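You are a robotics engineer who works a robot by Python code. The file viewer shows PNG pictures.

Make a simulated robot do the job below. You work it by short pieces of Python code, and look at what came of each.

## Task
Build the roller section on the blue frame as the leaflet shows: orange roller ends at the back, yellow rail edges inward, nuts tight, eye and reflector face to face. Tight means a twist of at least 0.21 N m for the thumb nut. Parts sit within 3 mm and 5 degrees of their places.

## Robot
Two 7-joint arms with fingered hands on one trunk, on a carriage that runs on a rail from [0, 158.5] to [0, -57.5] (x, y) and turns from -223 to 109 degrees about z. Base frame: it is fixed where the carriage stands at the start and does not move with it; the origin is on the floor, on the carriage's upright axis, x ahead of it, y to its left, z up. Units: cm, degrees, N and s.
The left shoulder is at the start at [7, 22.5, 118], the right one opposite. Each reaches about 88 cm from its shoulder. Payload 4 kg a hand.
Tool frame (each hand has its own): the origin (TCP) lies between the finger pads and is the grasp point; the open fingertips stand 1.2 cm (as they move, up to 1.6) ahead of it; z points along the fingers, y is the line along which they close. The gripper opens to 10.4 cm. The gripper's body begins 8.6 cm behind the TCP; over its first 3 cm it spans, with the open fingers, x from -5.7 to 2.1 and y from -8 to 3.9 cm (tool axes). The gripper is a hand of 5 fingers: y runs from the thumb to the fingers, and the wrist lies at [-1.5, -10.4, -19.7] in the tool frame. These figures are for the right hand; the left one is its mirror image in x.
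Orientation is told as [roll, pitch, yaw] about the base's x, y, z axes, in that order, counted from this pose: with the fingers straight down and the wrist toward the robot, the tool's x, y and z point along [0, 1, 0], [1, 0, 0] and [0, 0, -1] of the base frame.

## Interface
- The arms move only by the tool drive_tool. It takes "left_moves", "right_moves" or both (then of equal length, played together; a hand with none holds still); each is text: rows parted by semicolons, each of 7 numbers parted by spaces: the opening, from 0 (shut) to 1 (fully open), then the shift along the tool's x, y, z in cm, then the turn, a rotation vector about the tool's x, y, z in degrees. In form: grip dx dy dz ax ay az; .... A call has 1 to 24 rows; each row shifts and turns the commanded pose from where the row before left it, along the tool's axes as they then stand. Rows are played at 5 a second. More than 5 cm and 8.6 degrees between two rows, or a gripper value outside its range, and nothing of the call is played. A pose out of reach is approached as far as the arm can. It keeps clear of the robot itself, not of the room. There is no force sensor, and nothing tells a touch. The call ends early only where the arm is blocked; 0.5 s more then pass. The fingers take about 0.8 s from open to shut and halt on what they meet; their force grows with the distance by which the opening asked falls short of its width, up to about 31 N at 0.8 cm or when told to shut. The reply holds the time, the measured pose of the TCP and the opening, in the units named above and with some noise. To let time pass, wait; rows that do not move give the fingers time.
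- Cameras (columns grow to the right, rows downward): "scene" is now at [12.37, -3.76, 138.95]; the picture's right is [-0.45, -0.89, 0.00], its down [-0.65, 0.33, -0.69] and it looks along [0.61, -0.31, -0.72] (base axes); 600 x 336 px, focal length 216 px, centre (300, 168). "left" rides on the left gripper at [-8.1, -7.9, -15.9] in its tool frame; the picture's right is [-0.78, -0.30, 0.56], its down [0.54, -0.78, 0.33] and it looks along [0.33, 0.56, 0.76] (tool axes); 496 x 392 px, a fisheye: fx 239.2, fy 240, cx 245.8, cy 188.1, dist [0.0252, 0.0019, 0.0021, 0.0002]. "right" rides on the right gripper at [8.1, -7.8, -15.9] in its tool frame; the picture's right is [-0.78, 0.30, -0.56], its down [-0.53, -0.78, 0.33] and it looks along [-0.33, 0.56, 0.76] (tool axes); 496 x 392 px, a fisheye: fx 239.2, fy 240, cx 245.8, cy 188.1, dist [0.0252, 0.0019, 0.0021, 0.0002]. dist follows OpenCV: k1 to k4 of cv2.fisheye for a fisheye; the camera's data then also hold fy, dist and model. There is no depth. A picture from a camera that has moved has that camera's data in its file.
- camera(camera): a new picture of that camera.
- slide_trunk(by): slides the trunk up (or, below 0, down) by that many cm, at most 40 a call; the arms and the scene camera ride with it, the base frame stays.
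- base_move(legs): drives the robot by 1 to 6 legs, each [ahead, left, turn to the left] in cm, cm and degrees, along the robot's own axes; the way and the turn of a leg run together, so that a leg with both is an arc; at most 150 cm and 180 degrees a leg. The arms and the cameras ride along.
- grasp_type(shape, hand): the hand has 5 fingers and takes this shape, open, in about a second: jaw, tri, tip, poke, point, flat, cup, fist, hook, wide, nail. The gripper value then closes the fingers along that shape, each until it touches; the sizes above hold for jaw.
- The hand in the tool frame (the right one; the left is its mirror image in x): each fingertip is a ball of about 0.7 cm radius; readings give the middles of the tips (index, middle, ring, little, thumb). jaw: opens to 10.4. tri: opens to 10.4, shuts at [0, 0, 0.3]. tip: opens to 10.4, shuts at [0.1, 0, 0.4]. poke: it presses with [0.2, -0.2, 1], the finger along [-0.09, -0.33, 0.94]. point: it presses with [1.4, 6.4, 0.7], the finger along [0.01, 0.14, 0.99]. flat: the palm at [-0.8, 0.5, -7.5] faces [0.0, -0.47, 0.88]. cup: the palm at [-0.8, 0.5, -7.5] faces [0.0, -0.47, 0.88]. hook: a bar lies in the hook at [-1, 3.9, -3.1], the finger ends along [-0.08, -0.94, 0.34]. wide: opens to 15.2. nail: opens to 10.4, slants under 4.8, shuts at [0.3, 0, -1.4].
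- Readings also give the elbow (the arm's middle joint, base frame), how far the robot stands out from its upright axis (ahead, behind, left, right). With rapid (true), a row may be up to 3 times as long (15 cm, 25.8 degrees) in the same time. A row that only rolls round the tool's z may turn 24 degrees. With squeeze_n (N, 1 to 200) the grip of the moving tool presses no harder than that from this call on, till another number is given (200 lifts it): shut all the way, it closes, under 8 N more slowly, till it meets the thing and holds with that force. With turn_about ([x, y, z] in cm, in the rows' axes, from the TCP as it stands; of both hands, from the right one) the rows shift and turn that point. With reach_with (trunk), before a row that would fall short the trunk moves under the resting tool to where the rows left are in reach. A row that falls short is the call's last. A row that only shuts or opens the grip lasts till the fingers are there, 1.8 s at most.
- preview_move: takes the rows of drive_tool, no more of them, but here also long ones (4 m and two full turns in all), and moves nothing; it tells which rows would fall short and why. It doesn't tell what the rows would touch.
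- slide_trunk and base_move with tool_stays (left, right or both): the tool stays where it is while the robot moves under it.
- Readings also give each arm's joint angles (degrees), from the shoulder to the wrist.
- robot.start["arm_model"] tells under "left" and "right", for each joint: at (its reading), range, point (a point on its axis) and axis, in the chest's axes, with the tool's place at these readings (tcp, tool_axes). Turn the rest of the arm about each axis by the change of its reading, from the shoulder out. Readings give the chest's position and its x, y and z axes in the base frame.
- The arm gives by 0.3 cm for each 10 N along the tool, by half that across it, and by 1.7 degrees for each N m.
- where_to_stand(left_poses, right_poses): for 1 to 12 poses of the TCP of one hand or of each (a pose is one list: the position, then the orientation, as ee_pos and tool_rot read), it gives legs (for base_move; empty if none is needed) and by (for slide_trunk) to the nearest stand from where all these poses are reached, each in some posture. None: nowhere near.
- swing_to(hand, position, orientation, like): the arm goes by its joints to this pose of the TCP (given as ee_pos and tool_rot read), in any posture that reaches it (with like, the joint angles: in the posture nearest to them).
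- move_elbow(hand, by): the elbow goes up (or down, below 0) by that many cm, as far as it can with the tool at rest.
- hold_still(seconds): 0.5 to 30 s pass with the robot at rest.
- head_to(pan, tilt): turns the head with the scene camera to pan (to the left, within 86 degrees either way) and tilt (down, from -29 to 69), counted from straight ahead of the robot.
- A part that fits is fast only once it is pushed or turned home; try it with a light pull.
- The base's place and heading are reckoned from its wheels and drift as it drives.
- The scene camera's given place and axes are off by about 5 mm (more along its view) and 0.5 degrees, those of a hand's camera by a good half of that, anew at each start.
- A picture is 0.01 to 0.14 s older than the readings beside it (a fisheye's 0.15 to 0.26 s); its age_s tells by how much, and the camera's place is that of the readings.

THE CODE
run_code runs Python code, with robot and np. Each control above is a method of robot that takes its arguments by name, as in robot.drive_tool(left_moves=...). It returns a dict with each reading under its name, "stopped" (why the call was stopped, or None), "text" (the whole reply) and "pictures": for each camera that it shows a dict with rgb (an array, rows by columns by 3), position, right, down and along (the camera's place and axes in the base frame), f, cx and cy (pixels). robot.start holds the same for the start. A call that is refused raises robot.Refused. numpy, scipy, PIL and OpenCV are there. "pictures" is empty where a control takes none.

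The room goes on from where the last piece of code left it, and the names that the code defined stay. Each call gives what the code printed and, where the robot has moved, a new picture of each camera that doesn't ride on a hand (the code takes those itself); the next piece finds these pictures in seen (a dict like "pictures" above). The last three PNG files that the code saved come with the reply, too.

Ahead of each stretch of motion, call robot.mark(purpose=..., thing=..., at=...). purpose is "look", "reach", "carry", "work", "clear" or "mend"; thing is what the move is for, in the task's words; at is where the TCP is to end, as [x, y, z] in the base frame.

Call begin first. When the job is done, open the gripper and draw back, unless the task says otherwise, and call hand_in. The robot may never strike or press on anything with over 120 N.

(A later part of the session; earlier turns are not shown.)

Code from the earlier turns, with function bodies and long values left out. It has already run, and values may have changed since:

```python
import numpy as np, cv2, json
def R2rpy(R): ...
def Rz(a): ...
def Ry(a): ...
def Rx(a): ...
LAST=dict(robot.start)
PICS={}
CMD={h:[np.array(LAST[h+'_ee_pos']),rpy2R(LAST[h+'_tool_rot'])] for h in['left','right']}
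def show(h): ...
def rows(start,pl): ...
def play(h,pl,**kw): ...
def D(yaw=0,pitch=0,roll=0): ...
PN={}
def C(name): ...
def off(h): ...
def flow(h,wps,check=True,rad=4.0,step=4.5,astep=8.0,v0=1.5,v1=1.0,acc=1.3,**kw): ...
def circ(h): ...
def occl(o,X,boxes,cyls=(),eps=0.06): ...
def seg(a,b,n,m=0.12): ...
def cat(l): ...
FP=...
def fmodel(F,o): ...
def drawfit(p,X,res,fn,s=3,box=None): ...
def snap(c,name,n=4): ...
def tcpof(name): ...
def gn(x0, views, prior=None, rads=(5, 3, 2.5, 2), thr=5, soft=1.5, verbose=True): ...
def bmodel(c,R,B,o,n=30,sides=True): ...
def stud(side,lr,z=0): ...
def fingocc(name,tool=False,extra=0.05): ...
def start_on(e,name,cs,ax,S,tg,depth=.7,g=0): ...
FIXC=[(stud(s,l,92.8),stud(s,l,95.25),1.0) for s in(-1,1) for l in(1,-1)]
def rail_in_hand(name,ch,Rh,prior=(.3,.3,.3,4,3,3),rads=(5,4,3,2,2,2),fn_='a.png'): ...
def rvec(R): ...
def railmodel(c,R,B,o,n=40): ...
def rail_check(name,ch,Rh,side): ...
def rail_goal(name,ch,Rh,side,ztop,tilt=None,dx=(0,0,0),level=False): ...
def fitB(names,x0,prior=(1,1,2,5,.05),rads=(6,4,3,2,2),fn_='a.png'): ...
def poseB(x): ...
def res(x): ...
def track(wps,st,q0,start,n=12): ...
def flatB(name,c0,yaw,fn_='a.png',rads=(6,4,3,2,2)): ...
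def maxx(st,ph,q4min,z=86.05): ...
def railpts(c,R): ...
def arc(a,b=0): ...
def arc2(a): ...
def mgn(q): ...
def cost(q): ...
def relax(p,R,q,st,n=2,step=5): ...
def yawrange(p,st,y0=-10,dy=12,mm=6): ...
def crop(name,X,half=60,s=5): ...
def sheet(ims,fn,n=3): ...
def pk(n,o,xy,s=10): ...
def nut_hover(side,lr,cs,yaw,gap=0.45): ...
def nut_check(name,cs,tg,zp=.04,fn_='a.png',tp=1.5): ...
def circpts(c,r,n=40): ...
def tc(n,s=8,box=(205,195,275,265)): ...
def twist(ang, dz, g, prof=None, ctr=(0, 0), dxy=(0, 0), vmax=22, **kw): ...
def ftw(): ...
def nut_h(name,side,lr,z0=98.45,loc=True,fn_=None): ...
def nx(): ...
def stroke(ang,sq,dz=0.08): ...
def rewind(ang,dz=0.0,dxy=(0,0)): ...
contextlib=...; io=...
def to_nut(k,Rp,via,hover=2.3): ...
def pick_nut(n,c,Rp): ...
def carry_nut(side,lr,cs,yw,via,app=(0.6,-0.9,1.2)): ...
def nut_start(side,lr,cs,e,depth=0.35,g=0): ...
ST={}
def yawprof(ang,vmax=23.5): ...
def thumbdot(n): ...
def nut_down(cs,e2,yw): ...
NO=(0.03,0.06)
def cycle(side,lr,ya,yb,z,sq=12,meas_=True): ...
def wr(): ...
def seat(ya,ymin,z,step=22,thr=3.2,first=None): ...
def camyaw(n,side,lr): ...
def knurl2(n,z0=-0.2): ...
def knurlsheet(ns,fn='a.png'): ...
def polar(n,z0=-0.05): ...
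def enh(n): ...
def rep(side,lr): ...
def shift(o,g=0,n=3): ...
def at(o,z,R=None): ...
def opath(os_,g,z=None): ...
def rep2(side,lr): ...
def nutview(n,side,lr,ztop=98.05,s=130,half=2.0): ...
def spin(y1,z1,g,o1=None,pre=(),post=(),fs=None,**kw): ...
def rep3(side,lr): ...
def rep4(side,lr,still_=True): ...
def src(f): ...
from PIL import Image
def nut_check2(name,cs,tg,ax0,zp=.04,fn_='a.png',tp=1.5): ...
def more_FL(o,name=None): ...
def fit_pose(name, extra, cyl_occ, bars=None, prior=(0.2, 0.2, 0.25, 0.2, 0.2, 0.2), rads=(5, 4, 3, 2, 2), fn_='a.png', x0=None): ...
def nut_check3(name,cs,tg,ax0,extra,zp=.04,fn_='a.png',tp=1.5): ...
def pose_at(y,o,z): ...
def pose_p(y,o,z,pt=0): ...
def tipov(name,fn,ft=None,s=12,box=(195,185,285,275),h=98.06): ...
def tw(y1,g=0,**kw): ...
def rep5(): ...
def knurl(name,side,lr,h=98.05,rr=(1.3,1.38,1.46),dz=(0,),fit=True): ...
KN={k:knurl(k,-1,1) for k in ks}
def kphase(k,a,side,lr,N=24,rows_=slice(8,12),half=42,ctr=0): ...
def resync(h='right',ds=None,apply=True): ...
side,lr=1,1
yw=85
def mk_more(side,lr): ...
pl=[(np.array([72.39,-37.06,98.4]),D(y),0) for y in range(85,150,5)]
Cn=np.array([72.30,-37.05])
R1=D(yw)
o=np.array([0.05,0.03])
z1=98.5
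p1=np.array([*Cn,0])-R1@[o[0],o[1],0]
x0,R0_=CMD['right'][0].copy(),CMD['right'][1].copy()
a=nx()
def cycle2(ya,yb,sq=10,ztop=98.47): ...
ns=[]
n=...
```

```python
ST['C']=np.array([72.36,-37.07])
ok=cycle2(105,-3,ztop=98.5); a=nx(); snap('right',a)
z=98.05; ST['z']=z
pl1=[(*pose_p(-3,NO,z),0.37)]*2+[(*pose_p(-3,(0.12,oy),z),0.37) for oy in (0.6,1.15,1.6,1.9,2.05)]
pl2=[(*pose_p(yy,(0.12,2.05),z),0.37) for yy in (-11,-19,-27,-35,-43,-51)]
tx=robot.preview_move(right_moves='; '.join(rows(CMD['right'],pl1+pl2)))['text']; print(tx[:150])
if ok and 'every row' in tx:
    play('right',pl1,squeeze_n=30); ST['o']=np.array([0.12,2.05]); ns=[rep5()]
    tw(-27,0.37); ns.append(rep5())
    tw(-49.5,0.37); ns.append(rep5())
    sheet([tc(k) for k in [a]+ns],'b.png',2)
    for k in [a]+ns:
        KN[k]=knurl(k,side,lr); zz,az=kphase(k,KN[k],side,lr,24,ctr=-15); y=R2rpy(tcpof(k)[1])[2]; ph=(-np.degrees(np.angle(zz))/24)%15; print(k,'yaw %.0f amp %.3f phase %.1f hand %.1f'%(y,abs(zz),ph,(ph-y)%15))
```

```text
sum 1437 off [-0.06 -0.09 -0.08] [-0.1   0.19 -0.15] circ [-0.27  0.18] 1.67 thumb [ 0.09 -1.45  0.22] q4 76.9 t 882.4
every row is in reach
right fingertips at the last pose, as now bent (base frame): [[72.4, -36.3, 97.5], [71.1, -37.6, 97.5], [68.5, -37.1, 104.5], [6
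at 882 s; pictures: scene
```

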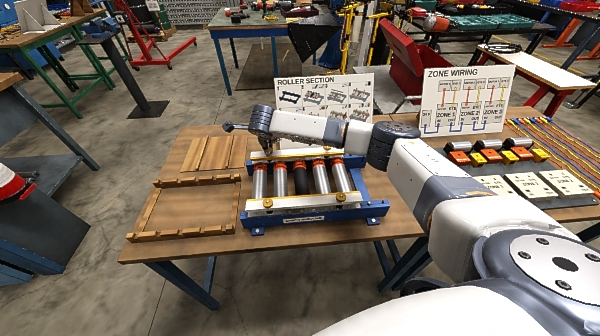

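```python
b=rep5(); sheet([tc(a),tc(b)],'b.png',2)
```

```text
R274 y -3 z 97.71 97.85 circ [-0.27  0.18] 1.67 lag cam 0.46 read 0.30 off [ 0.18 -0.11  0.15] [[0.87, 1.4, 0.42], [-0.92, 1.72, 0.38], [0.09, -1.45, 0.22]]
    nut in tool [-0.14  0.17  0.11] finger dist [1.59 1.73]
at 883 s; pictures: scene, b.png
```

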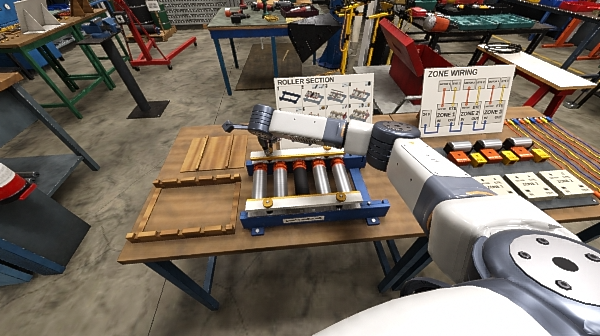

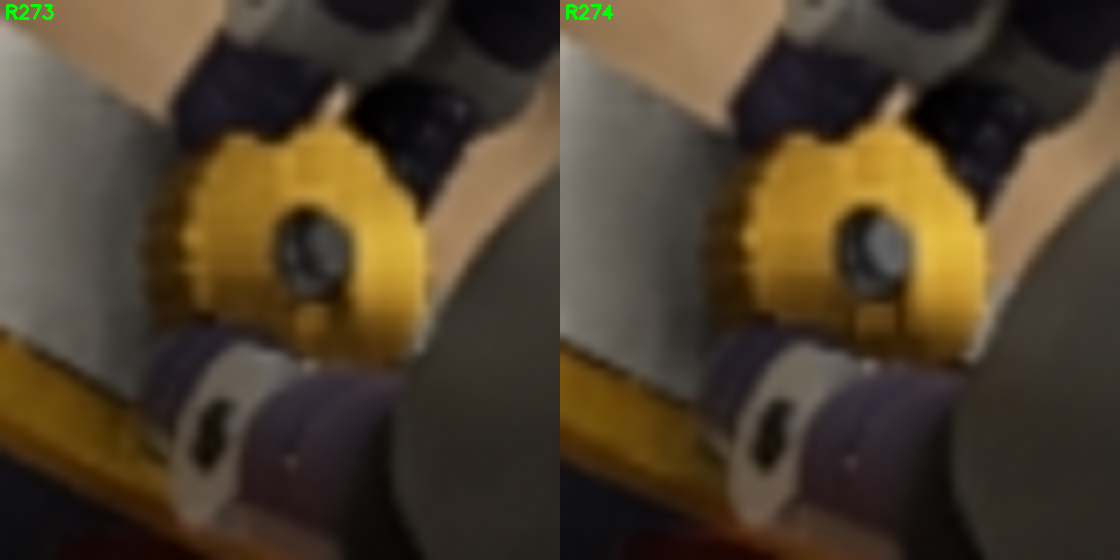

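```python
z=98.25; ST['z']=z
pl1=[(*pose_p(-3,NO,98.0),0.37),(*pose_p(-3,NO,98.2),0.37)]+[(*pose_p(-3,(0.12,oy),z),0.37) for oy in (0.6,1.15,1.6,1.9,2.05)]
play('right',pl1,squeeze_n=30); ST['o']=np.array([0.12,2.05]); ns=[rep5()]
tw(-25.5,0.37); ns.append(rep5())
tw(-48,0.37); ns.append(rep5())
sheet([tc(k) for k in [b]+ns],'b.png',2)
def phases(ks):
    for k in ks:
        KN[k]=knurl(k,side,lr); zz,az=kphase(k,KN[k],side,lr,24,ctr=-15); y=R2rpy(tcpof(k)[1])[2]; ph=(-np.degrees(np.angle(zz))/24)%15; print(k,'yaw %.0f amp %.3f phase %.1f hand %.1f'%(y,abs(zz),ph,(ph-y)%15))
phases([b]+ns)
```

```text
R275 y -3 z 97.96 98.27 circ [0.54 0.22] 2.96 lag cam -0.17 read -0.50 off [-0.32  0.7  -0.01] [[0.96, 3.15, 0.5], [-0.88, 2.82, 0.48], [0.01, -2.69, 0.32]]
    nut in tool [0.5  1.33 0.37] finger dist [1.88 2.03]
R276 y -25.5 z 98.12 98.11 circ [0.38 0.01] 2.72 lag cam 0.03 read -0.20 off [-0.25  1.11  0.16] [[0.91, 2.68, 0.4], [-0.79, 2.47, 0.44], [0.01, -2.69, 0.32]]
    nut in tool [0.36 0.99 0.54] finger dist [1.78 1.87]
R277 y -48 z 98.10 98.09 circ [-0.03 -0.08] 2.61 lag cam 0.01 read 0.00 off [-0.07  1.45  0.19] [[0.63, 2.44, 0.34], [-0.82, 2.4, 0.41], [0.01, -2.69, 0.32]]
    nut in tool [0.22 0.77 0.51] finger dist [1.71 1.93]
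R274 yaw -3 amp 0.042 phase 12.5 hand 0.1
R275 yaw -3 amp 0.009 phase 14.7 hand 2.9
R276 yaw -26 amp 0.026 phase 11.5 hand 7.1
R277 yaw -48 amp 0.016 phase 5.0 hand 8.0
at 889 s; pictures: scene, b.png
```

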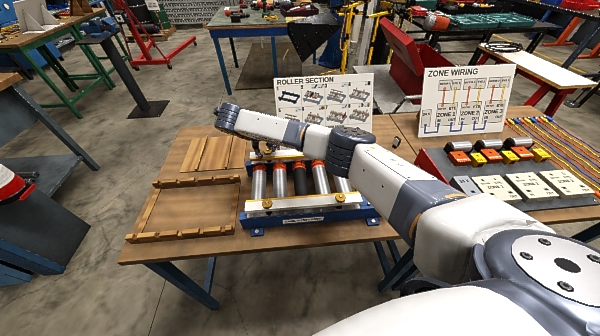

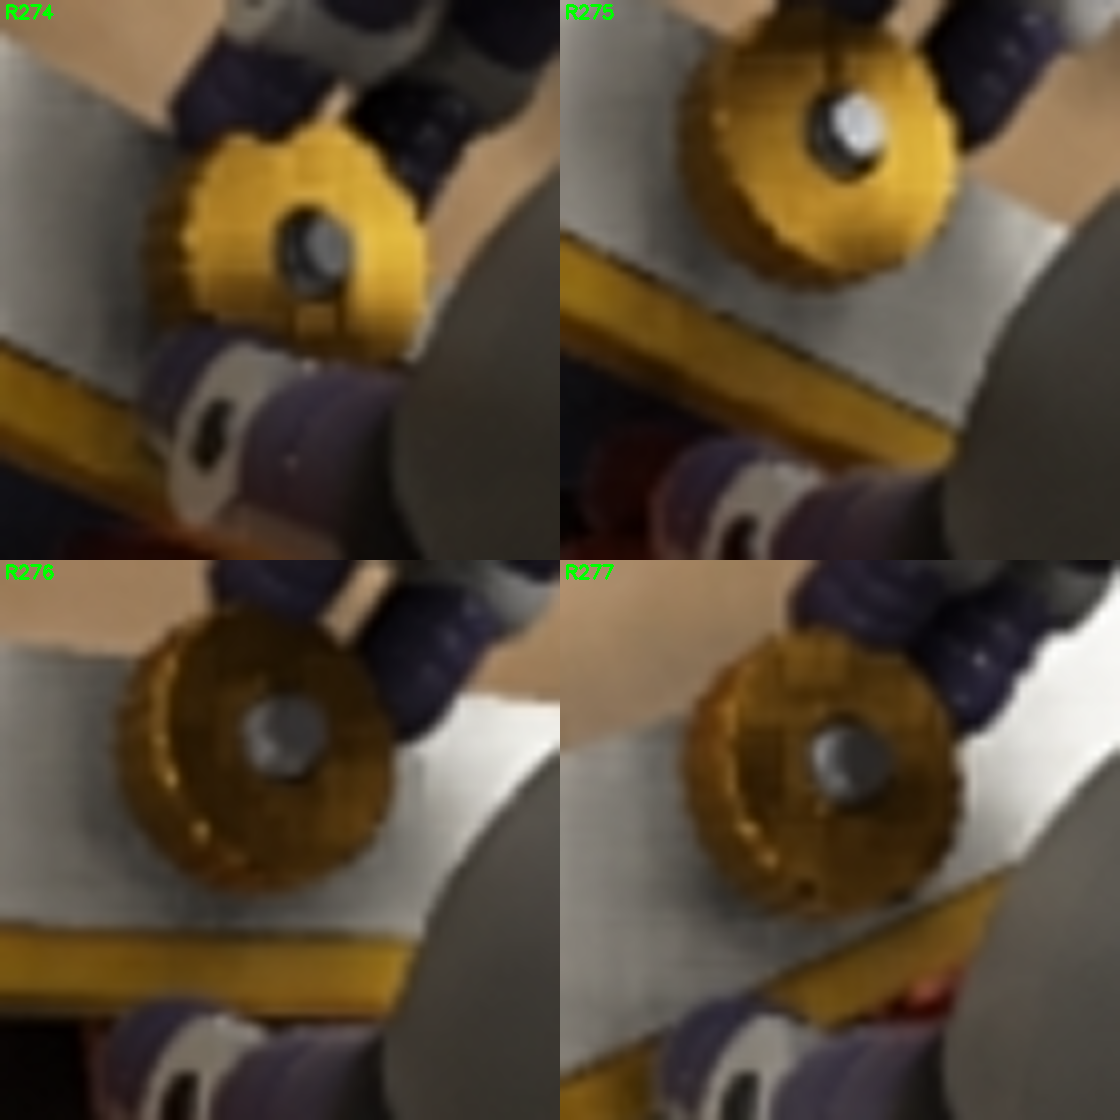

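```python
z=98.22
play('right',[(*pose_p(-48,(0.12,oy),z),0.37) for oy in (1.2,0.5,0.06)]); ST.update(o=np.array([0.12,0.06]),z=z)
spin(55,z,0.37,o1=NO)
play('right',[(*pose_p(55,(0.08,oy),z),0.37) for oy in (0.6,1.1,1.45,1.6)]); ST['o']=np.array([0.08,1.6]); ns=[rep5()]
for yy in (32.5,10,-12.5):
    tw(yy,0.37); ns.append(rep5()); o_=CMD['right'][1].T@off('right')
    if o_[0]>0.3 or o_[1]>1.2: break
sheet([tc(k) for k in ns],'b.png',2); phases(ns)
```

```text
R278 y 55 z 98.03 98.22 circ [-0.2   0.22] 2.92 lag cam 0.22 read -0.10 off [0.16 0.41 0.  ] [[0.9, 2.92, 0.4], [-0.9, 3.05, 0.48], [0.01, -2.69, 0.32]]
    nut in tool [0.04 1.18 0.44] finger dist [1.94 2.09]
R279 y 32.5 z 97.85 98.28 circ [-0.96  0.11] 2.97 lag cam 0.98 read 0.80 off [ 0.53  0.52 -0.05] [[0.82, 2.49, 0.41], [-0.83, 3.08, 0.39], [0.01, -2.69, 0.32]]
    nut in tool [-0.37  0.9   0.26] finger dist [1.99 2.23]
R278 yaw 55 amp 0.018 phase 1.4 hand 6.3
R279 yaw 33 amp 0.013 phase 1.1 hand 12.6
at 896 s; pictures: scene, b.png
```

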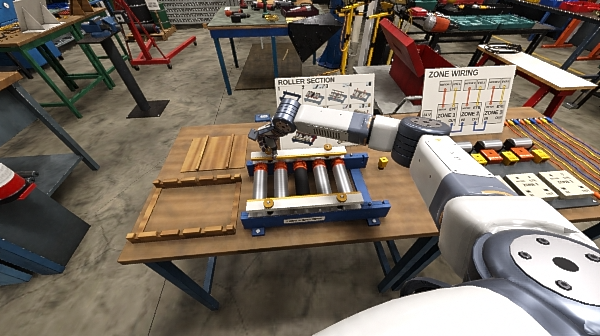

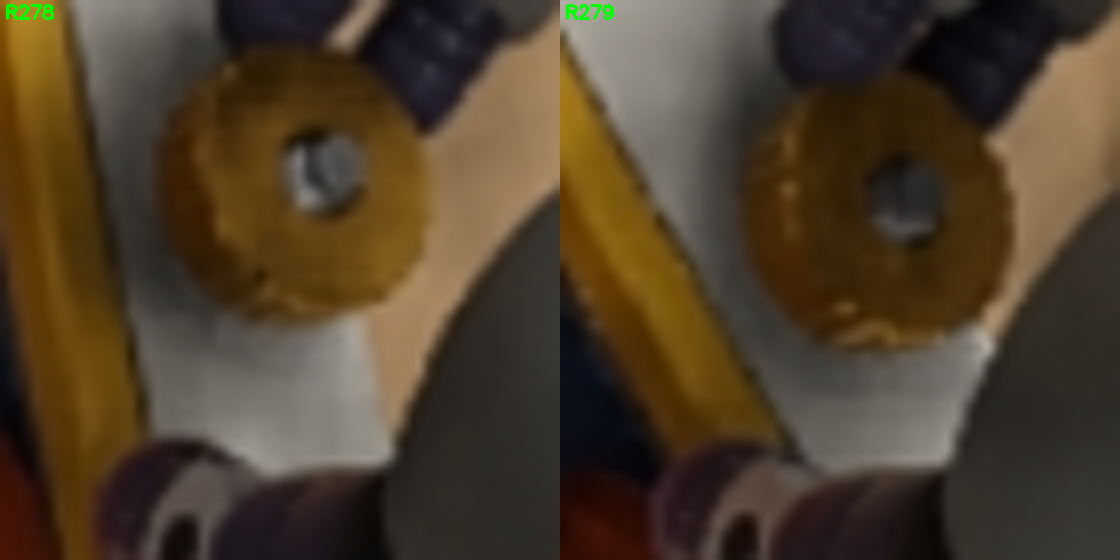

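```python
o0=ST['o'].copy()
pl=[(*pose_p(yy,(0.08,oy),z),0.37) for yy,oy in [(29,1.8),(23,1.92),(16,1.92),(10,1.92)]]
play('right',pl); ST.update(y=10,o=np.array([0.08,1.92]))
ns=[ns[-1],rep5()]; sheet([tc(k) for k in ns],'b.png',2); phases(ns)
```

```text
R280 y 10 z 97.73 98.23 circ [3.91 0.09] 4.79 lag cam -0.44 read -0.50 off [-0.28  0.27 -0.01] [[0.69, 3.64, 0.33], [-0.88, 0.17, -0.57], [0.01, -2.69, 0.32]]
    nut in tool [0.42 1.36 0.12] finger dist [2.3  1.76]
R279 yaw 33 amp 0.013 phase 1.1 hand 12.6
R280 yaw 10 amp 0.031 phase 8.9 hand 14.2
at 898 s; pictures: scene, b.png
```

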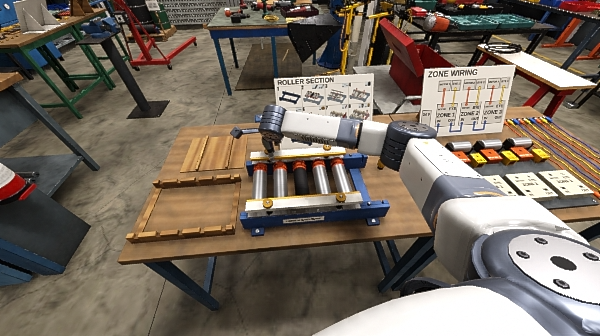

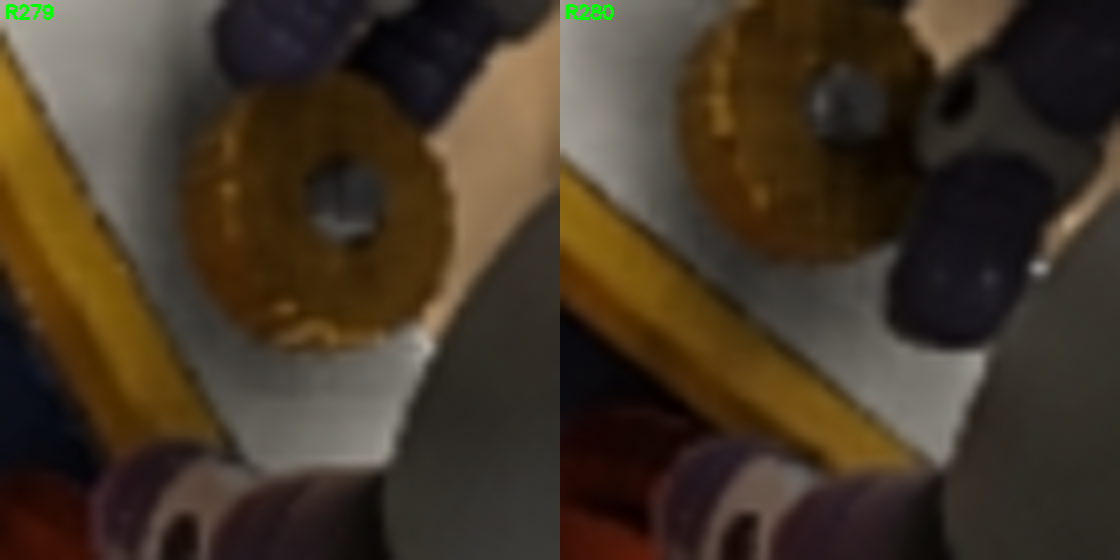

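```python
robot.mark(purpose='mend',thing='thumb nut',at=[72.4,-37.1,98.1])
pl=[(*pose_p(10,(0.3,1.2),98.5),0.42),(*pose_p(11,(0.35,0.5),99.1),0.42),(*pose_p(14,(0.3,0.2),99.3),0.42),(*pose_p(19,(0.15,0.1),99.2),0.40),(*pose_p(23,NO,98.7),0.38),(*pose_p(25,NO,98.25),0.37),(*pose_p(25,NO,98.2),0.37)]
play('right',pl); ST.update(y=25,o=np.array(NO),z=98.2)
a=rep5(); ft=np.array(LAST['right_fingertips'])
if ft[1,1]>2.3 and ft[0,1]<2.9:
    robot.mark(purpose='work',thing='thumb nut',at=[72.4,-37.1,98.1])
    z=98.2
    pl=[(*pose_p(yy,(0.08,oy),z),0.37) for yy,oy in [(25,0.7),(24,1.3),(20,1.65),(12,1.7),(4,1.7),(-3,1.7)]]
    play('right',pl); ST.update(y=-3,o=np.array([0.08,1.7]))
    b=nx(); snap('right',b); print(b,wr(),(CMD['right'][1].T@off('right')).round(2),LAST['right_fingertips'])
    o_=CMD['right'][1].T@off('right')
    play('right',[(*pose_p(-3,(0.08-max(o_[0],0)*.6,1.0),z),0.37),(*pose_p(-3,(0.0,0.3),z),0.37),(*pose_p(-3,NO,z),0.37)]); ST['o']=np.array(NO)
    c=rep5()
    sheet([tc(k) for k in ('R274',a,b,c)],'b.png',2); phases(['R274','R280',a,b,c])
```

```text
R281 y 25 z 97.93 98.27 circ [-0.21  0.05] 2.74 lag cam -0.19 read -0.30 off [-0.21 -0.24 -0.07] [[0.82, 2.59, 0.34], [-0.9, 2.7, 0.35], [0.01, -2.69, 0.32]]
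    nut in tool [0.22 0.25 0.32] finger dist [2.42 2.69]
R282 0.7 [ 0.24  0.37 -0.07] [[1.03, 2.9, 0.39], [-0.8, 3.17, 0.42], [-2.49, -0.69, -5.51], [-3.63, -0.86, -6.2], [0.01, -2.69, 0.32]]
R283 y -3 z 97.86 98.08 circ [ 0.29 -0.12] 2.58 lag cam 0.43 read 0.20 off [-0.37 -0.22  0.12] [[0.8, 2.41, 0.37], [-0.92, 2.16, 0.31], [0.01, -2.69, 0.32]]
    nut in tool [0.26 0.17 0.26] finger dist [2.3  2.31]
R274 yaw -3 amp 0.042 phase 12.5 hand 0.1
R280 yaw 10 amp 0.031 phase 8.9 hand 14.2
R281 yaw 25 amp 0.025 phase 5.0 hand 10.1
R282 yaw -2 amp 0.011 phase 5.4 hand 7.4
R283 yaw -3 amp 0.020 phase 5.3 hand 7.8
at 904 s; pictures: scene, b.png
```

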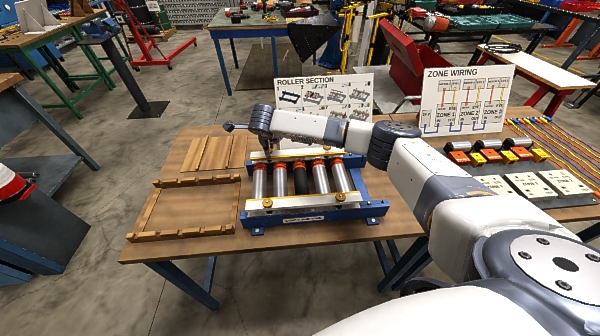

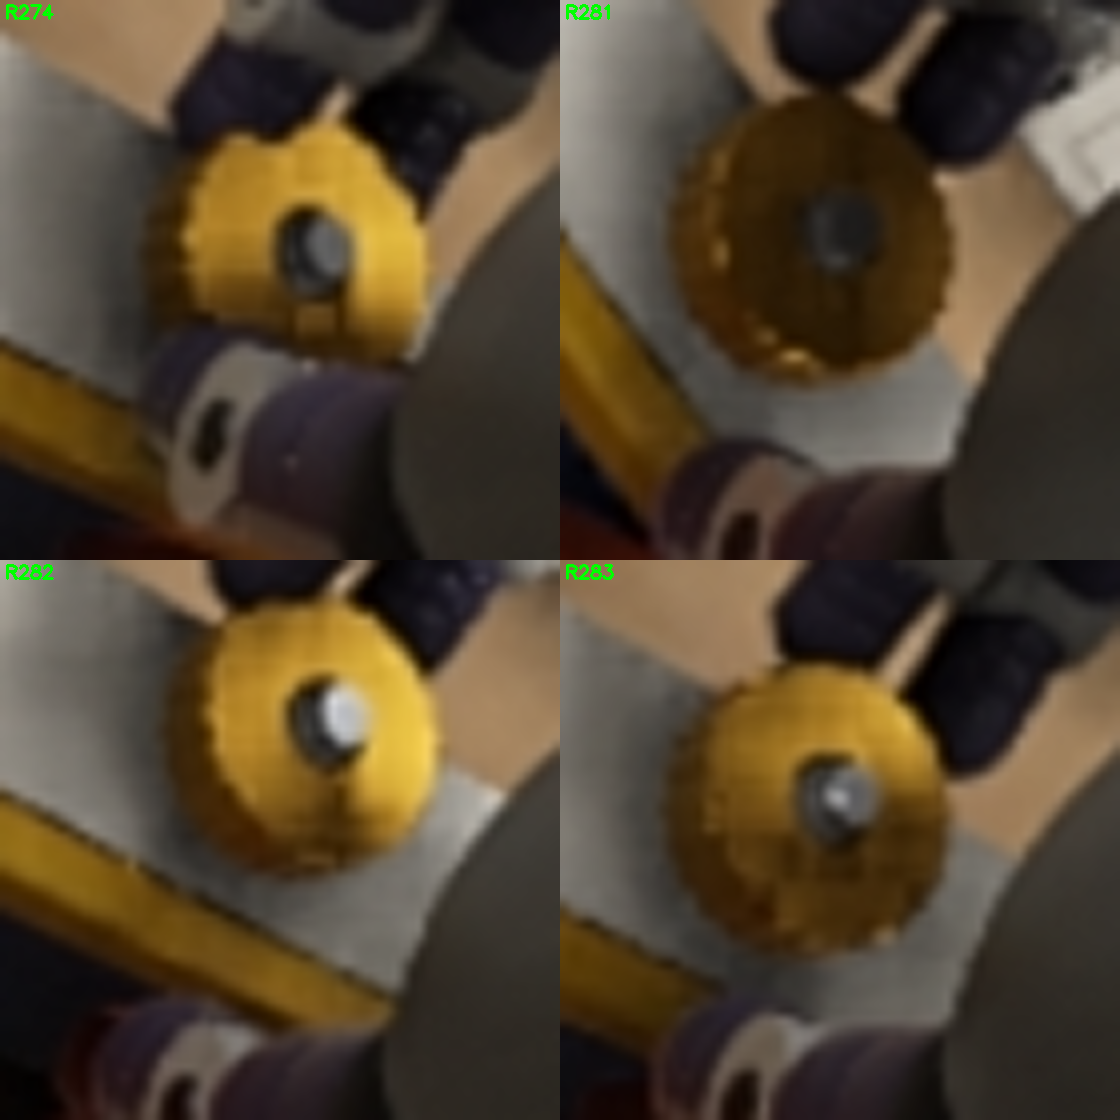

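```python
FIXC.append((stud(1,1,98.1),stud(1,1,96.56),1.46))
side,lr=1,-1
x0,R0_=CMD['right'][0].copy(),CMD['right'][1].copy()
ST.clear(); ST.update(C=np.array([72.40,-58.66]),R=D(0),y0=0,y=25,z=98.2,o=np.array(NO),sum=0)
pB,RB=pose_p(25,NO,98.2)
robot.mark(purpose='reach',thing='thumb nut',at=[float(v) for v in pB.round(1)])
flow('right',[(x0+[0,0,2.9],R0_,0.38,1.2),(pB+[0,0,2.9],RB,0.38,1.5),(pB+[0,0,1.3],RB,0.38)],v0=.8,v1=.4)
a=rep5(); t,R=tcpof(a); d=stud(side,lr,0)-t; print(d[:2].round(2),t); sheet([tc(a)],'b.png',1)
```

```text
R284 y 25 z 99.40 99.42 circ [-0.45  0.05] 2.81 lag cam 0.25 read 0.10 off [-0.12 -0.14  0.08] [[0.86, 2.54, 0.46], [-0.98, 2.81, 0.38], [0.0, -2.73, 0.3]]
    nut in tool [0.22 0.21 1.8 ] finger dist [2.42 2.86]
[0.07 0.29] [ 72.31599382 -58.92629303  99.39716749]
at 907 s; pictures: scene, b.png
```

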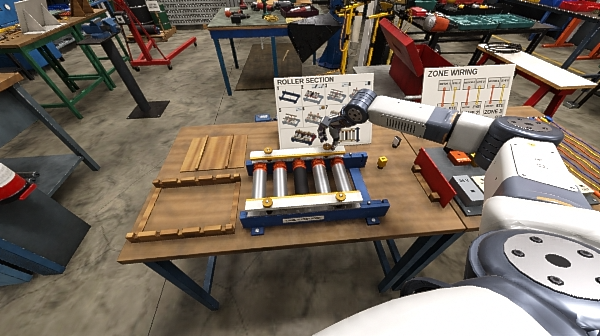

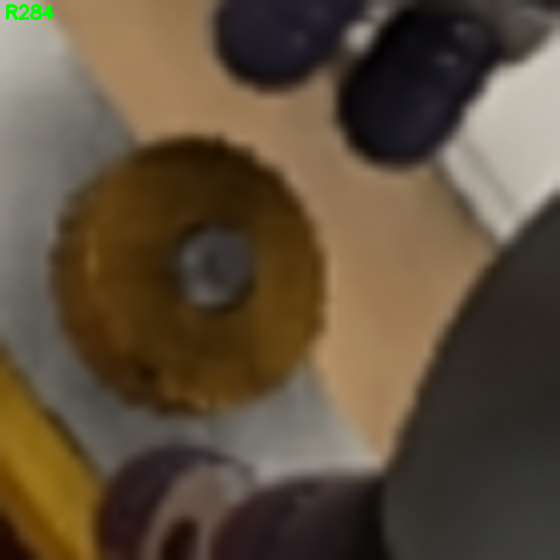

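```python
ST['C']=np.array([72.42,-58.52]); z=98.15; ST['z']=z
robot.mark(purpose='work',thing='thumb nut',at=[72.4,-58.6,98.1])
pl=[(*pose_p(25,NO,zz),0.37) for zz in (98.9,98.35,z)]+[(*pose_p(yy,(0.08,oy),z),0.37) for yy,oy in [(25,0.7),(24,1.3),(20,1.65),(12,1.75),(4,1.75),(-4,1.75),(-12,1.75)]]
play('right',pl); ST.update(y=-12,o=np.array([0.08,1.75]))
b=nx(); snap('right',b); o_=CMD['right'][1].T@off('right'); print(b,wr(),o_.round(2),LAST['right_fingertips'])
ft=np.array(LAST['right_fingertips'])
if ft[1,1]>2 and ft[0,1]>2:
    play('right',[(*pose_p(-12,(0.08-max(o_[0],0)*.6,1.0),z),0.37),(*pose_p(-12,(0.0,0.3),z),0.37),(*pose_p(-12,NO,z),0.37)]); ST['o']=np.array(NO)
c=rep5()
sheet([tc(k) for k in (a,b,c)],'b.png',2); phases([a,b,c])
```

```text
R285 0.8 [0.41 0.57 0.09] [[0.88, 2.53, 0.5], [-0.81, 3.18, 0.53], [-2.49, -0.69, -5.51], [-3.63, -0.86, -6.2], [-0.01, -2.64, 0.33]]
R286 y -12 z 97.85 98.09 circ [ 0.64 -0.05] 2.67 lag cam -0.21 read 0.00 off [-0.29 -0.22  0.07] [[0.97, 2.6, 0.4], [-0.87, 2.15, 0.29], [-0.01, -2.64, 0.33]]
    nut in tool [0.12 0.17 0.25] finger dist [2.58 2.22]
R284 yaw 25 amp 0.022 phase 7.5 hand 12.3
R285 yaw -11 amp 0.011 phase 9.0 hand 4.9
R286 yaw -12 amp 0.017 phase 8.8 hand 5.9
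at 911 s; pictures: scene, b.png
```

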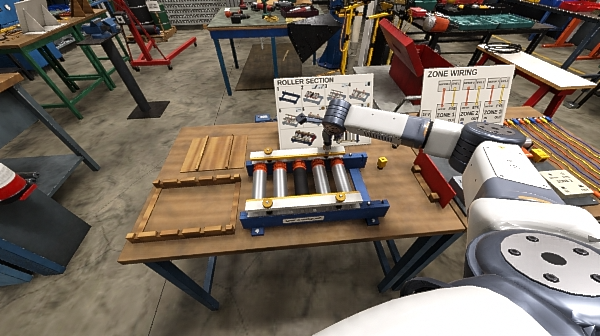

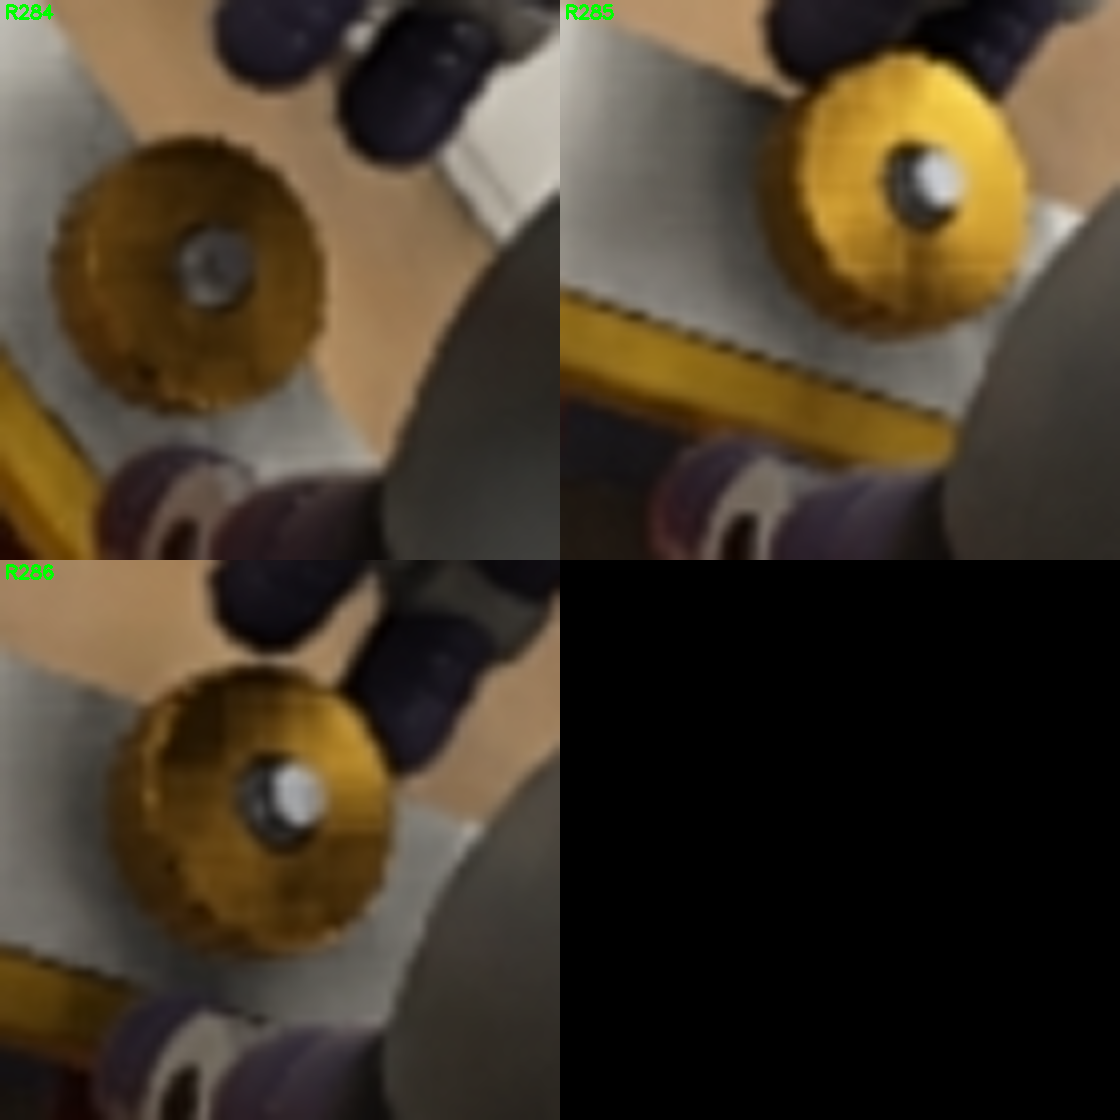

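```python
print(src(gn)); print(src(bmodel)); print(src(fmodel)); print(FP); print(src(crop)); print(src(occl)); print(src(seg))
ims=[]
for k in ['R124','R146','R227','R260']:
    im=Image.fromarray(PICS[k]['rgb']).resize((992,784),Image.LANCZOS); ims.append(np.array(im))
Image.fromarray(np.vstack([np.hstack(ims[:2]),np.hstack(ims[2:])])).save('a.png')
```

```text
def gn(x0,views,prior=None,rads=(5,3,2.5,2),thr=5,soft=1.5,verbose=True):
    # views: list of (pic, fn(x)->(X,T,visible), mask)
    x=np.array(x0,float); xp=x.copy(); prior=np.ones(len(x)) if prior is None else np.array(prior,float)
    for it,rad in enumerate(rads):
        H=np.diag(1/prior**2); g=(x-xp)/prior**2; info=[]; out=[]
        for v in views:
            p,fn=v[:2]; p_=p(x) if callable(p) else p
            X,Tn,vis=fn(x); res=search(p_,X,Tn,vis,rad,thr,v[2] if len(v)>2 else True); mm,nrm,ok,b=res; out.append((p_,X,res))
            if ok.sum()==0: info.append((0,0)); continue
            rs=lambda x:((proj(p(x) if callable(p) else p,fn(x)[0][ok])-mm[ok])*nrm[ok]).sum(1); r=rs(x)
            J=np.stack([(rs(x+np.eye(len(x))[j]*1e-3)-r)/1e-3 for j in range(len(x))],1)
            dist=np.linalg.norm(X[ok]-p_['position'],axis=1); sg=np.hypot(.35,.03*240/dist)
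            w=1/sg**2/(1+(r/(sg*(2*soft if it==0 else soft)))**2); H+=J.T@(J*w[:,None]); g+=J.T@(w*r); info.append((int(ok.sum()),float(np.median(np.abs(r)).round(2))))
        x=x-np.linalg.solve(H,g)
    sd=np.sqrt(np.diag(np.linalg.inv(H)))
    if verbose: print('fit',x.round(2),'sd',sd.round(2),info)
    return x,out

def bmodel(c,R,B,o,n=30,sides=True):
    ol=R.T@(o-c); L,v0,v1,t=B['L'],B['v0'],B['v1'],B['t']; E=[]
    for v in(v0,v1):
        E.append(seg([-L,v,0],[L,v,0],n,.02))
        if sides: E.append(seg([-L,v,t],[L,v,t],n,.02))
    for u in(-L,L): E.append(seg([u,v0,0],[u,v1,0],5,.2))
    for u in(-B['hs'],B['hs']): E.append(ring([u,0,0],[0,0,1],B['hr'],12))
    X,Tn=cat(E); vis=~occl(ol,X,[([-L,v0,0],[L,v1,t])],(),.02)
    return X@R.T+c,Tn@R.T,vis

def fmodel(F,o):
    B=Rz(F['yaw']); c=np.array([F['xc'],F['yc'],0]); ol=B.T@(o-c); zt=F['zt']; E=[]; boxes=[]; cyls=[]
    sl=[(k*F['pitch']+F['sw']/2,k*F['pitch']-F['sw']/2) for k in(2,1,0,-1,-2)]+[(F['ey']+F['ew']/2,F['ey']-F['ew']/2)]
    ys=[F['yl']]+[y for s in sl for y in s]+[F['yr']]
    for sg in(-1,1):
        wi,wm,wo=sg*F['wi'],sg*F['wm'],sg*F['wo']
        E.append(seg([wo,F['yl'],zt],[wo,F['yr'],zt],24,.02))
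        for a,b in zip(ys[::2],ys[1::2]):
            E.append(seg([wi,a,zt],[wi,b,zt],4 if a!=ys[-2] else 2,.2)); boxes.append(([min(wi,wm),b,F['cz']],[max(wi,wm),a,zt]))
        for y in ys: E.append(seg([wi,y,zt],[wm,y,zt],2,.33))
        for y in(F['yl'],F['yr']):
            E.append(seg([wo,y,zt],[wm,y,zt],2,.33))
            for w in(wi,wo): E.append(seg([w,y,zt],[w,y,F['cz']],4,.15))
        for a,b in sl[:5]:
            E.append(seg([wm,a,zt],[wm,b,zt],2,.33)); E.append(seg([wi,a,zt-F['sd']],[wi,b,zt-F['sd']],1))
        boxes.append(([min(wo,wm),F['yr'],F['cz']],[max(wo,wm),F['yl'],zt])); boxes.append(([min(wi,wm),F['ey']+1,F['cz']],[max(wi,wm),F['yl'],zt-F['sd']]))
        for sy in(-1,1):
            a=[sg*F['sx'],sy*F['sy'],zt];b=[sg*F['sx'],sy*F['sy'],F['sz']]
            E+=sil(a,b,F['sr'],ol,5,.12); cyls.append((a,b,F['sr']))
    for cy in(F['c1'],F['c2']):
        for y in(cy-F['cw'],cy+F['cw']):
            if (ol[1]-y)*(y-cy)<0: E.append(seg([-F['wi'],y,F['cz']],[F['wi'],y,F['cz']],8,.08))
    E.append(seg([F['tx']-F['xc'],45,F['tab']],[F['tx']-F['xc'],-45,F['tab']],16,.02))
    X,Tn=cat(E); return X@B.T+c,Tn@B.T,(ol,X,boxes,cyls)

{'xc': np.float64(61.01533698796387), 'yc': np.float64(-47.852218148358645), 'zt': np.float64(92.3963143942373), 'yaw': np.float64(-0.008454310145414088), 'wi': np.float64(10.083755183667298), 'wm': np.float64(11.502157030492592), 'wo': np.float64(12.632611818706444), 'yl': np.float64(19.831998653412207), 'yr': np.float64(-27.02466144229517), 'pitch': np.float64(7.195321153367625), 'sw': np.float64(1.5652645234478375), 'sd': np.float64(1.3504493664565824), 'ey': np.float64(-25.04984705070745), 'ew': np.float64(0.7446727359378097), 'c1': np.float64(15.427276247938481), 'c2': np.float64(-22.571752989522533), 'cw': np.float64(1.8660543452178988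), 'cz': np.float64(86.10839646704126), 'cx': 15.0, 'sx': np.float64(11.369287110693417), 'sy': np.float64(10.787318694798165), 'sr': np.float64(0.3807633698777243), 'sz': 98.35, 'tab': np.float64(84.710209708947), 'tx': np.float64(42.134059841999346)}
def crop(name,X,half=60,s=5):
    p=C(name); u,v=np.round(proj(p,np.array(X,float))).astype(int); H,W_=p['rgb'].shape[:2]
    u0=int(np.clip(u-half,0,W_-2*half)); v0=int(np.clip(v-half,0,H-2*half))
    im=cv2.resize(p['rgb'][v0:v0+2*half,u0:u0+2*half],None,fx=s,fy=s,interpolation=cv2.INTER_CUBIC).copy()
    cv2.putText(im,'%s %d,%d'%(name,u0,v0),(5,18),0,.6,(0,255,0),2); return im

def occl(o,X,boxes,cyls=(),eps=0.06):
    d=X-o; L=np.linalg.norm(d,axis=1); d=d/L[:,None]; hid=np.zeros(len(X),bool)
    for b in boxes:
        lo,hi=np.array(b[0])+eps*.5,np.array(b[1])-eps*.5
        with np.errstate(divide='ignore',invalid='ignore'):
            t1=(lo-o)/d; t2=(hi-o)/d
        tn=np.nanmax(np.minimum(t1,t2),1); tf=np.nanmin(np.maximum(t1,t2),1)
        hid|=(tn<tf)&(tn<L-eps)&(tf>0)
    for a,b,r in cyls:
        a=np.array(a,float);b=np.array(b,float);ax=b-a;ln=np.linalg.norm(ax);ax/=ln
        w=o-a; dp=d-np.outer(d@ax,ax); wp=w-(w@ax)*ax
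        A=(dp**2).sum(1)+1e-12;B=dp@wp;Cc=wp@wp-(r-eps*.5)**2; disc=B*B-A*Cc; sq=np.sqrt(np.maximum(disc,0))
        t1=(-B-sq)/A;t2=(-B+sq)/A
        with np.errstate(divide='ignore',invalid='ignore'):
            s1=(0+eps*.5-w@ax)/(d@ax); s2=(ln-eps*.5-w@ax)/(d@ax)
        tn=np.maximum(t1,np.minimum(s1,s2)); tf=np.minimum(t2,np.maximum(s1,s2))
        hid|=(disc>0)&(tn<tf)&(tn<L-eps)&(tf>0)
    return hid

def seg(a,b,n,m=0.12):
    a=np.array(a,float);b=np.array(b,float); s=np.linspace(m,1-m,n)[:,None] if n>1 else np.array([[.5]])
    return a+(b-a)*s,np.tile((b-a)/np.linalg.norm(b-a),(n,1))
at 911 s; pictures: a.png
```

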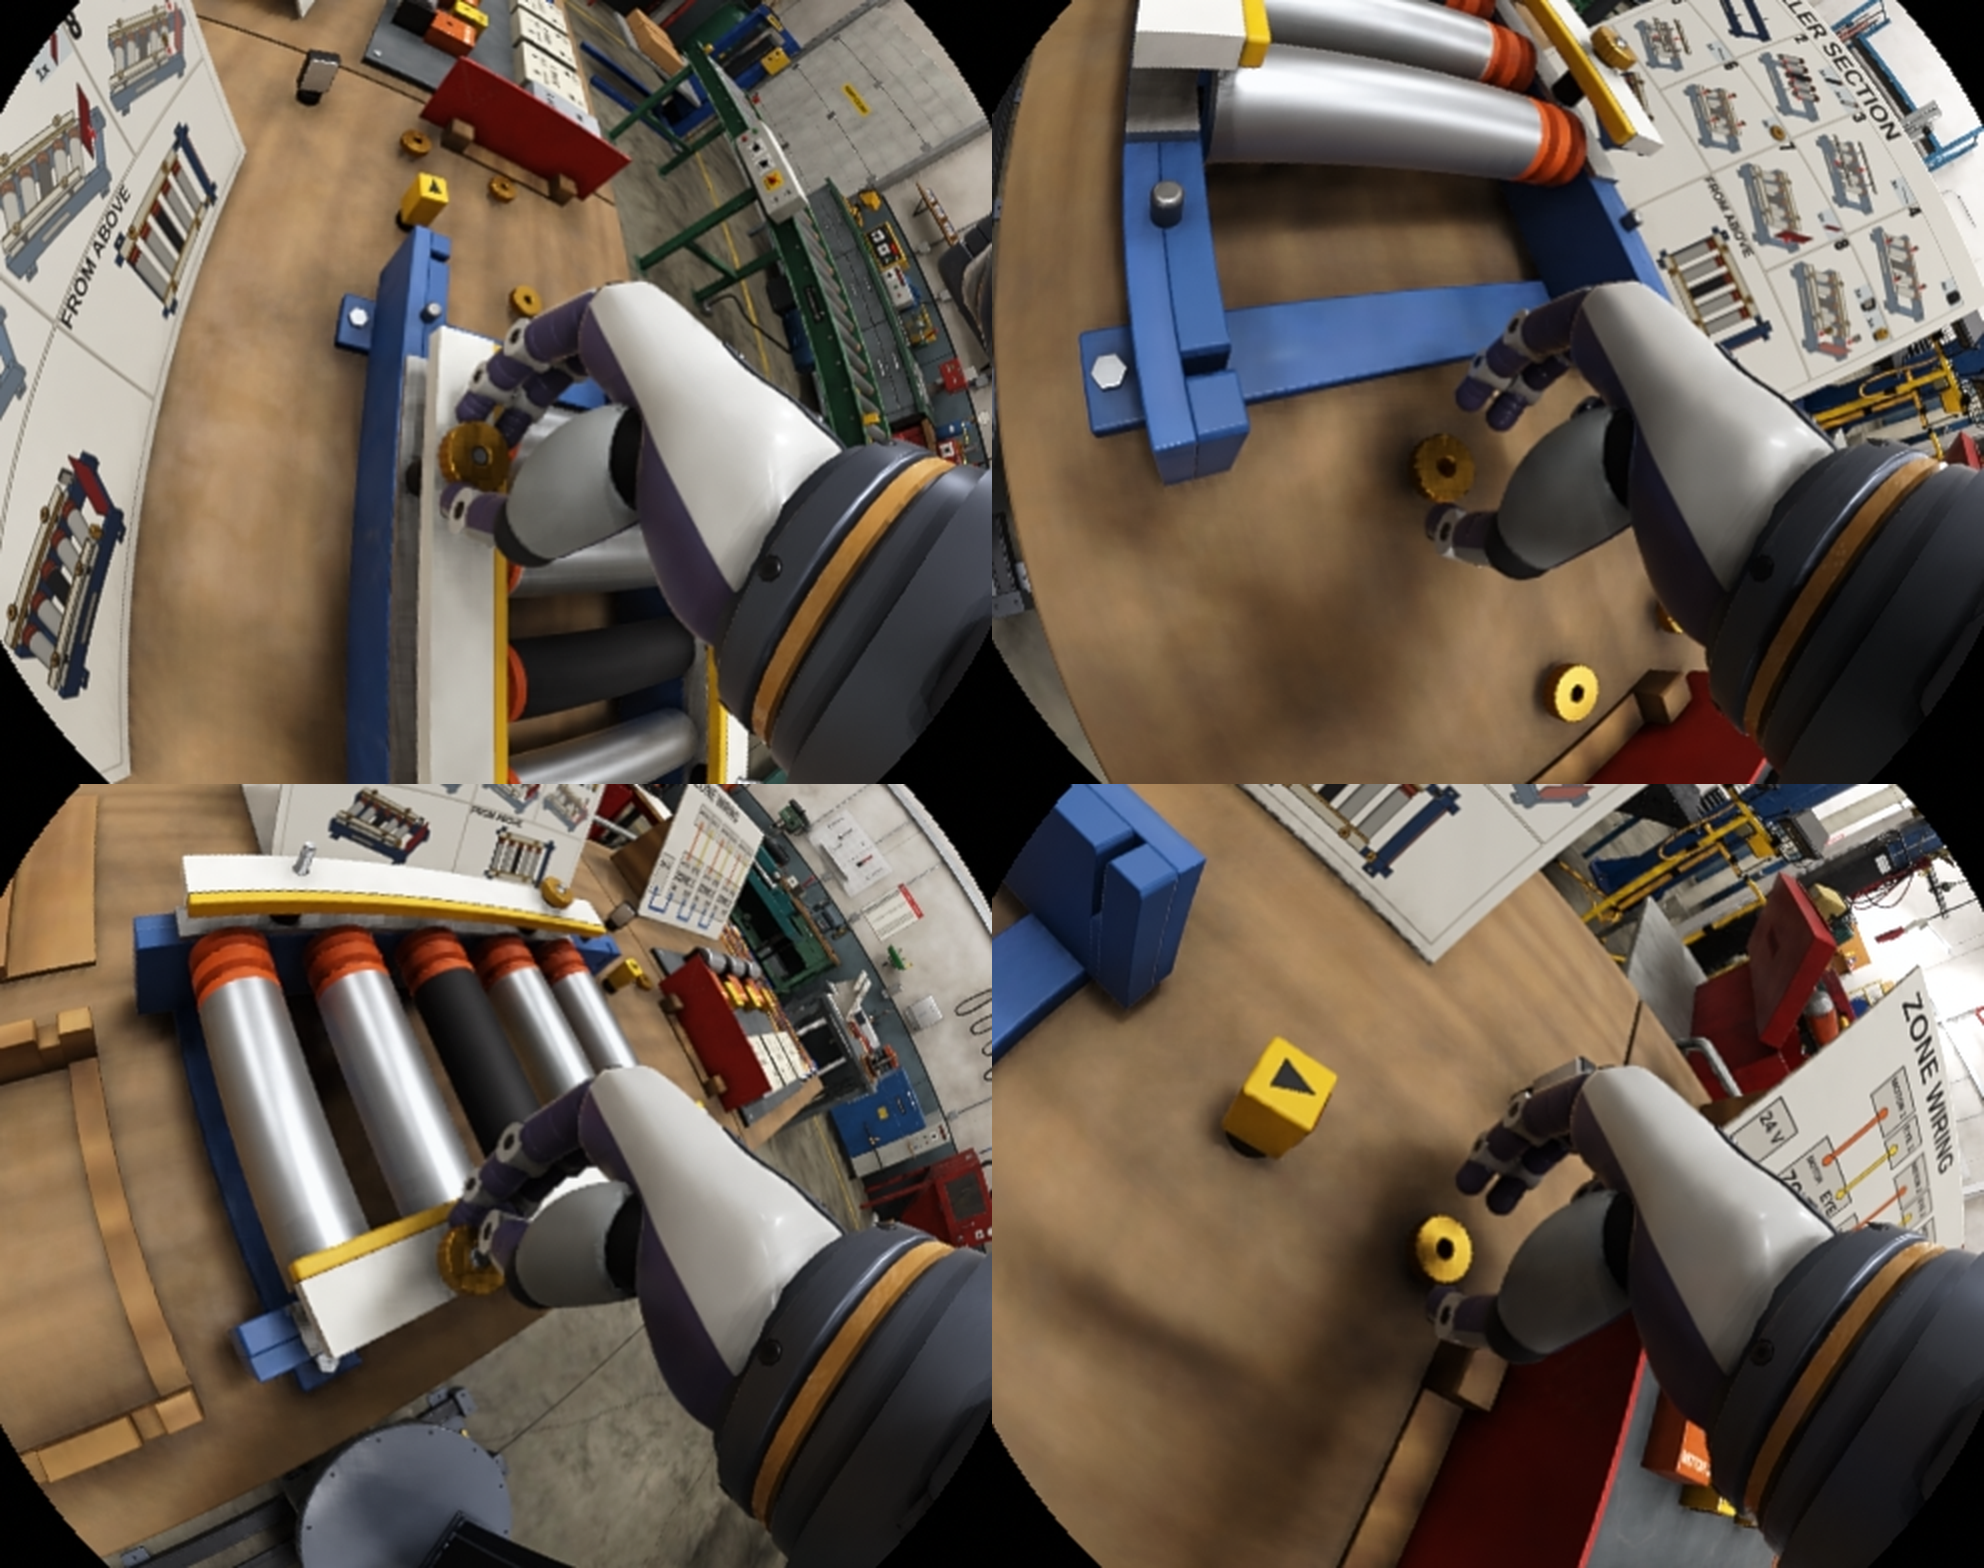

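```python
def boxmodel(c,R,hs,o,dens=1.2,crease=False,m=0.25):
    c=np.array(c,float); hs=np.array(hs,float); ol=R.T@(o-c); E=[]; V=[]
    for ax in range(3):
        i,j=[k for k in range(3) if k!=ax]
        for si in(-1,1):
            for sj in(-1,1):
                a=np.zeros(3); a[i]=si*hs[i]; a[j]=sj*hs[j]; b=a.copy(); a[ax]=-hs[ax]; b[ax]=hs[ax]
                vi=si*ol[i]>hs[i]; vj=sj*ol[j]>hs[j]
                n=BOXN[ax]; E.append(seg(a,b,n,0.5/n if n>1 else .5)); V.append(np.full(n,(vi!=vj) or (crease and vi and vj)))
    X,Tn=cat(E); return X@R.T+c,Tn@R.T,np.concatenate(V)
BOXN=[24,1,8]
def plate_pose(x): return np.array([60.7,-95.95,89.9])+x[:3], Rz(x[5])@Ry(x[4])@Rx(4+x[3]), np.array([11.3+x[6],0.3+x[7],4.25+x[8]])
POSTS=[([52.8,-95.4,84.7],[55.2,-92.9,87.9]),([66.2,-95.4,84.7],[68.7,-92.9,87.9])]
def mkp(n):
    p=C(n); oc=fingocc(n,False)
    def fn(x):
        c,R,hs=plate_pose(x); X,Tn,v=boxmodel(c,R,hs,p['position']); return X,Tn,v&~occl(p['position'],X,POSTS,oc,.02)
    return (p,fn,True)
print([ (k,R2rpy(tcpof(k)[1])[2].round()) for k in ['R%d'%i for i in range(118,146)] if k in PICS],[k for k in ['R%d'%i for i in range(118,146)] if k in PN])
ks=['R124','R214','R215','R227','R248','R260','R261']
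xp,out=gn(np.zeros(9),[mkp(k) for k in ks],prior=[.5,.5,.5,3,.3,2,.3,.05,.3],rads=(6,4,3,2,2))
c,R,hs=plate_pose(xp); print(c,hs)
drawfit(*out[0],'a.png',6,(190,15,330,115)); drawfit(*out[1],'b.png',5,(130,240,350,392)); drawfit(*out[5],'c.png',5,(170,240,370,392))
```

```text
[('R118', np.float64(70.0)), ('R119', np.float64(90.0)), ('R120', np.float64(90.0)), ('R121', np.float64(90.0)), ('R122', np.float64(90.0)), ('R123', np.float64(90.0)), ('R124', np.float64(-110.0)), ('R125', np.float64(85.0)), ('R126', np.float64(-100.0)), ('R127', np.float64(90.0)), ('R128', np.float64(-99.0)), ('R129', np.float64(90.0)), ('R130', np.float64(-100.0)), ('R131', np.float64(90.0)), ('R132', np.float64(-100.0)), ('R133', np.float64(90.0)), ('R134', np.float64(-100.0)), ('R135', np.float64(90.0)), ('R136', np.float64(-101.0)), ('R137', np.float64(90.0)), ('R138', np.float64(90.0)), ('R139', np.float64(45.0)), ('R140', np.float64(-99.0)), ('R141', np.float64(-0.0)), ('R142', np.float64(-0.0)), ('R143', np.float64(-30.0)), ('R144', np.float64(-60.0)), ('R145', np.float64(-60.0))] ['R118', 'R119', 'R120', 'R121', 'R122', 'R123', 'R124', 'R125', 'R126', 'R127', 'R128', 'R129', 'R130', 'R131', 'R132', 'R133', 'R134', 'R135', 'R136', 'R137', 'R138', 'R139', 'R140', 'R141', 'R142', 'R143', 'R144', 'R145']
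fit [ 0.25 -0.07  0.02  2.27  0.42 -0.4   0.03 -0.02 -0.28] sd [0.02 0.02 0.02 0.7  0.13 0.23 0.02 0.04 0.02] [(57, 0.44), (8, 0.41), (7, 0.22), (60, 0.16), (60, 0.13), (16, 0.58), (12, 0.69)]
[ 60.95069762 -96.02411719  89.92368482] [11.33361675  0.2810726   3.97446687]
at 911 s; pictures: a.png, b.png, c.png
```

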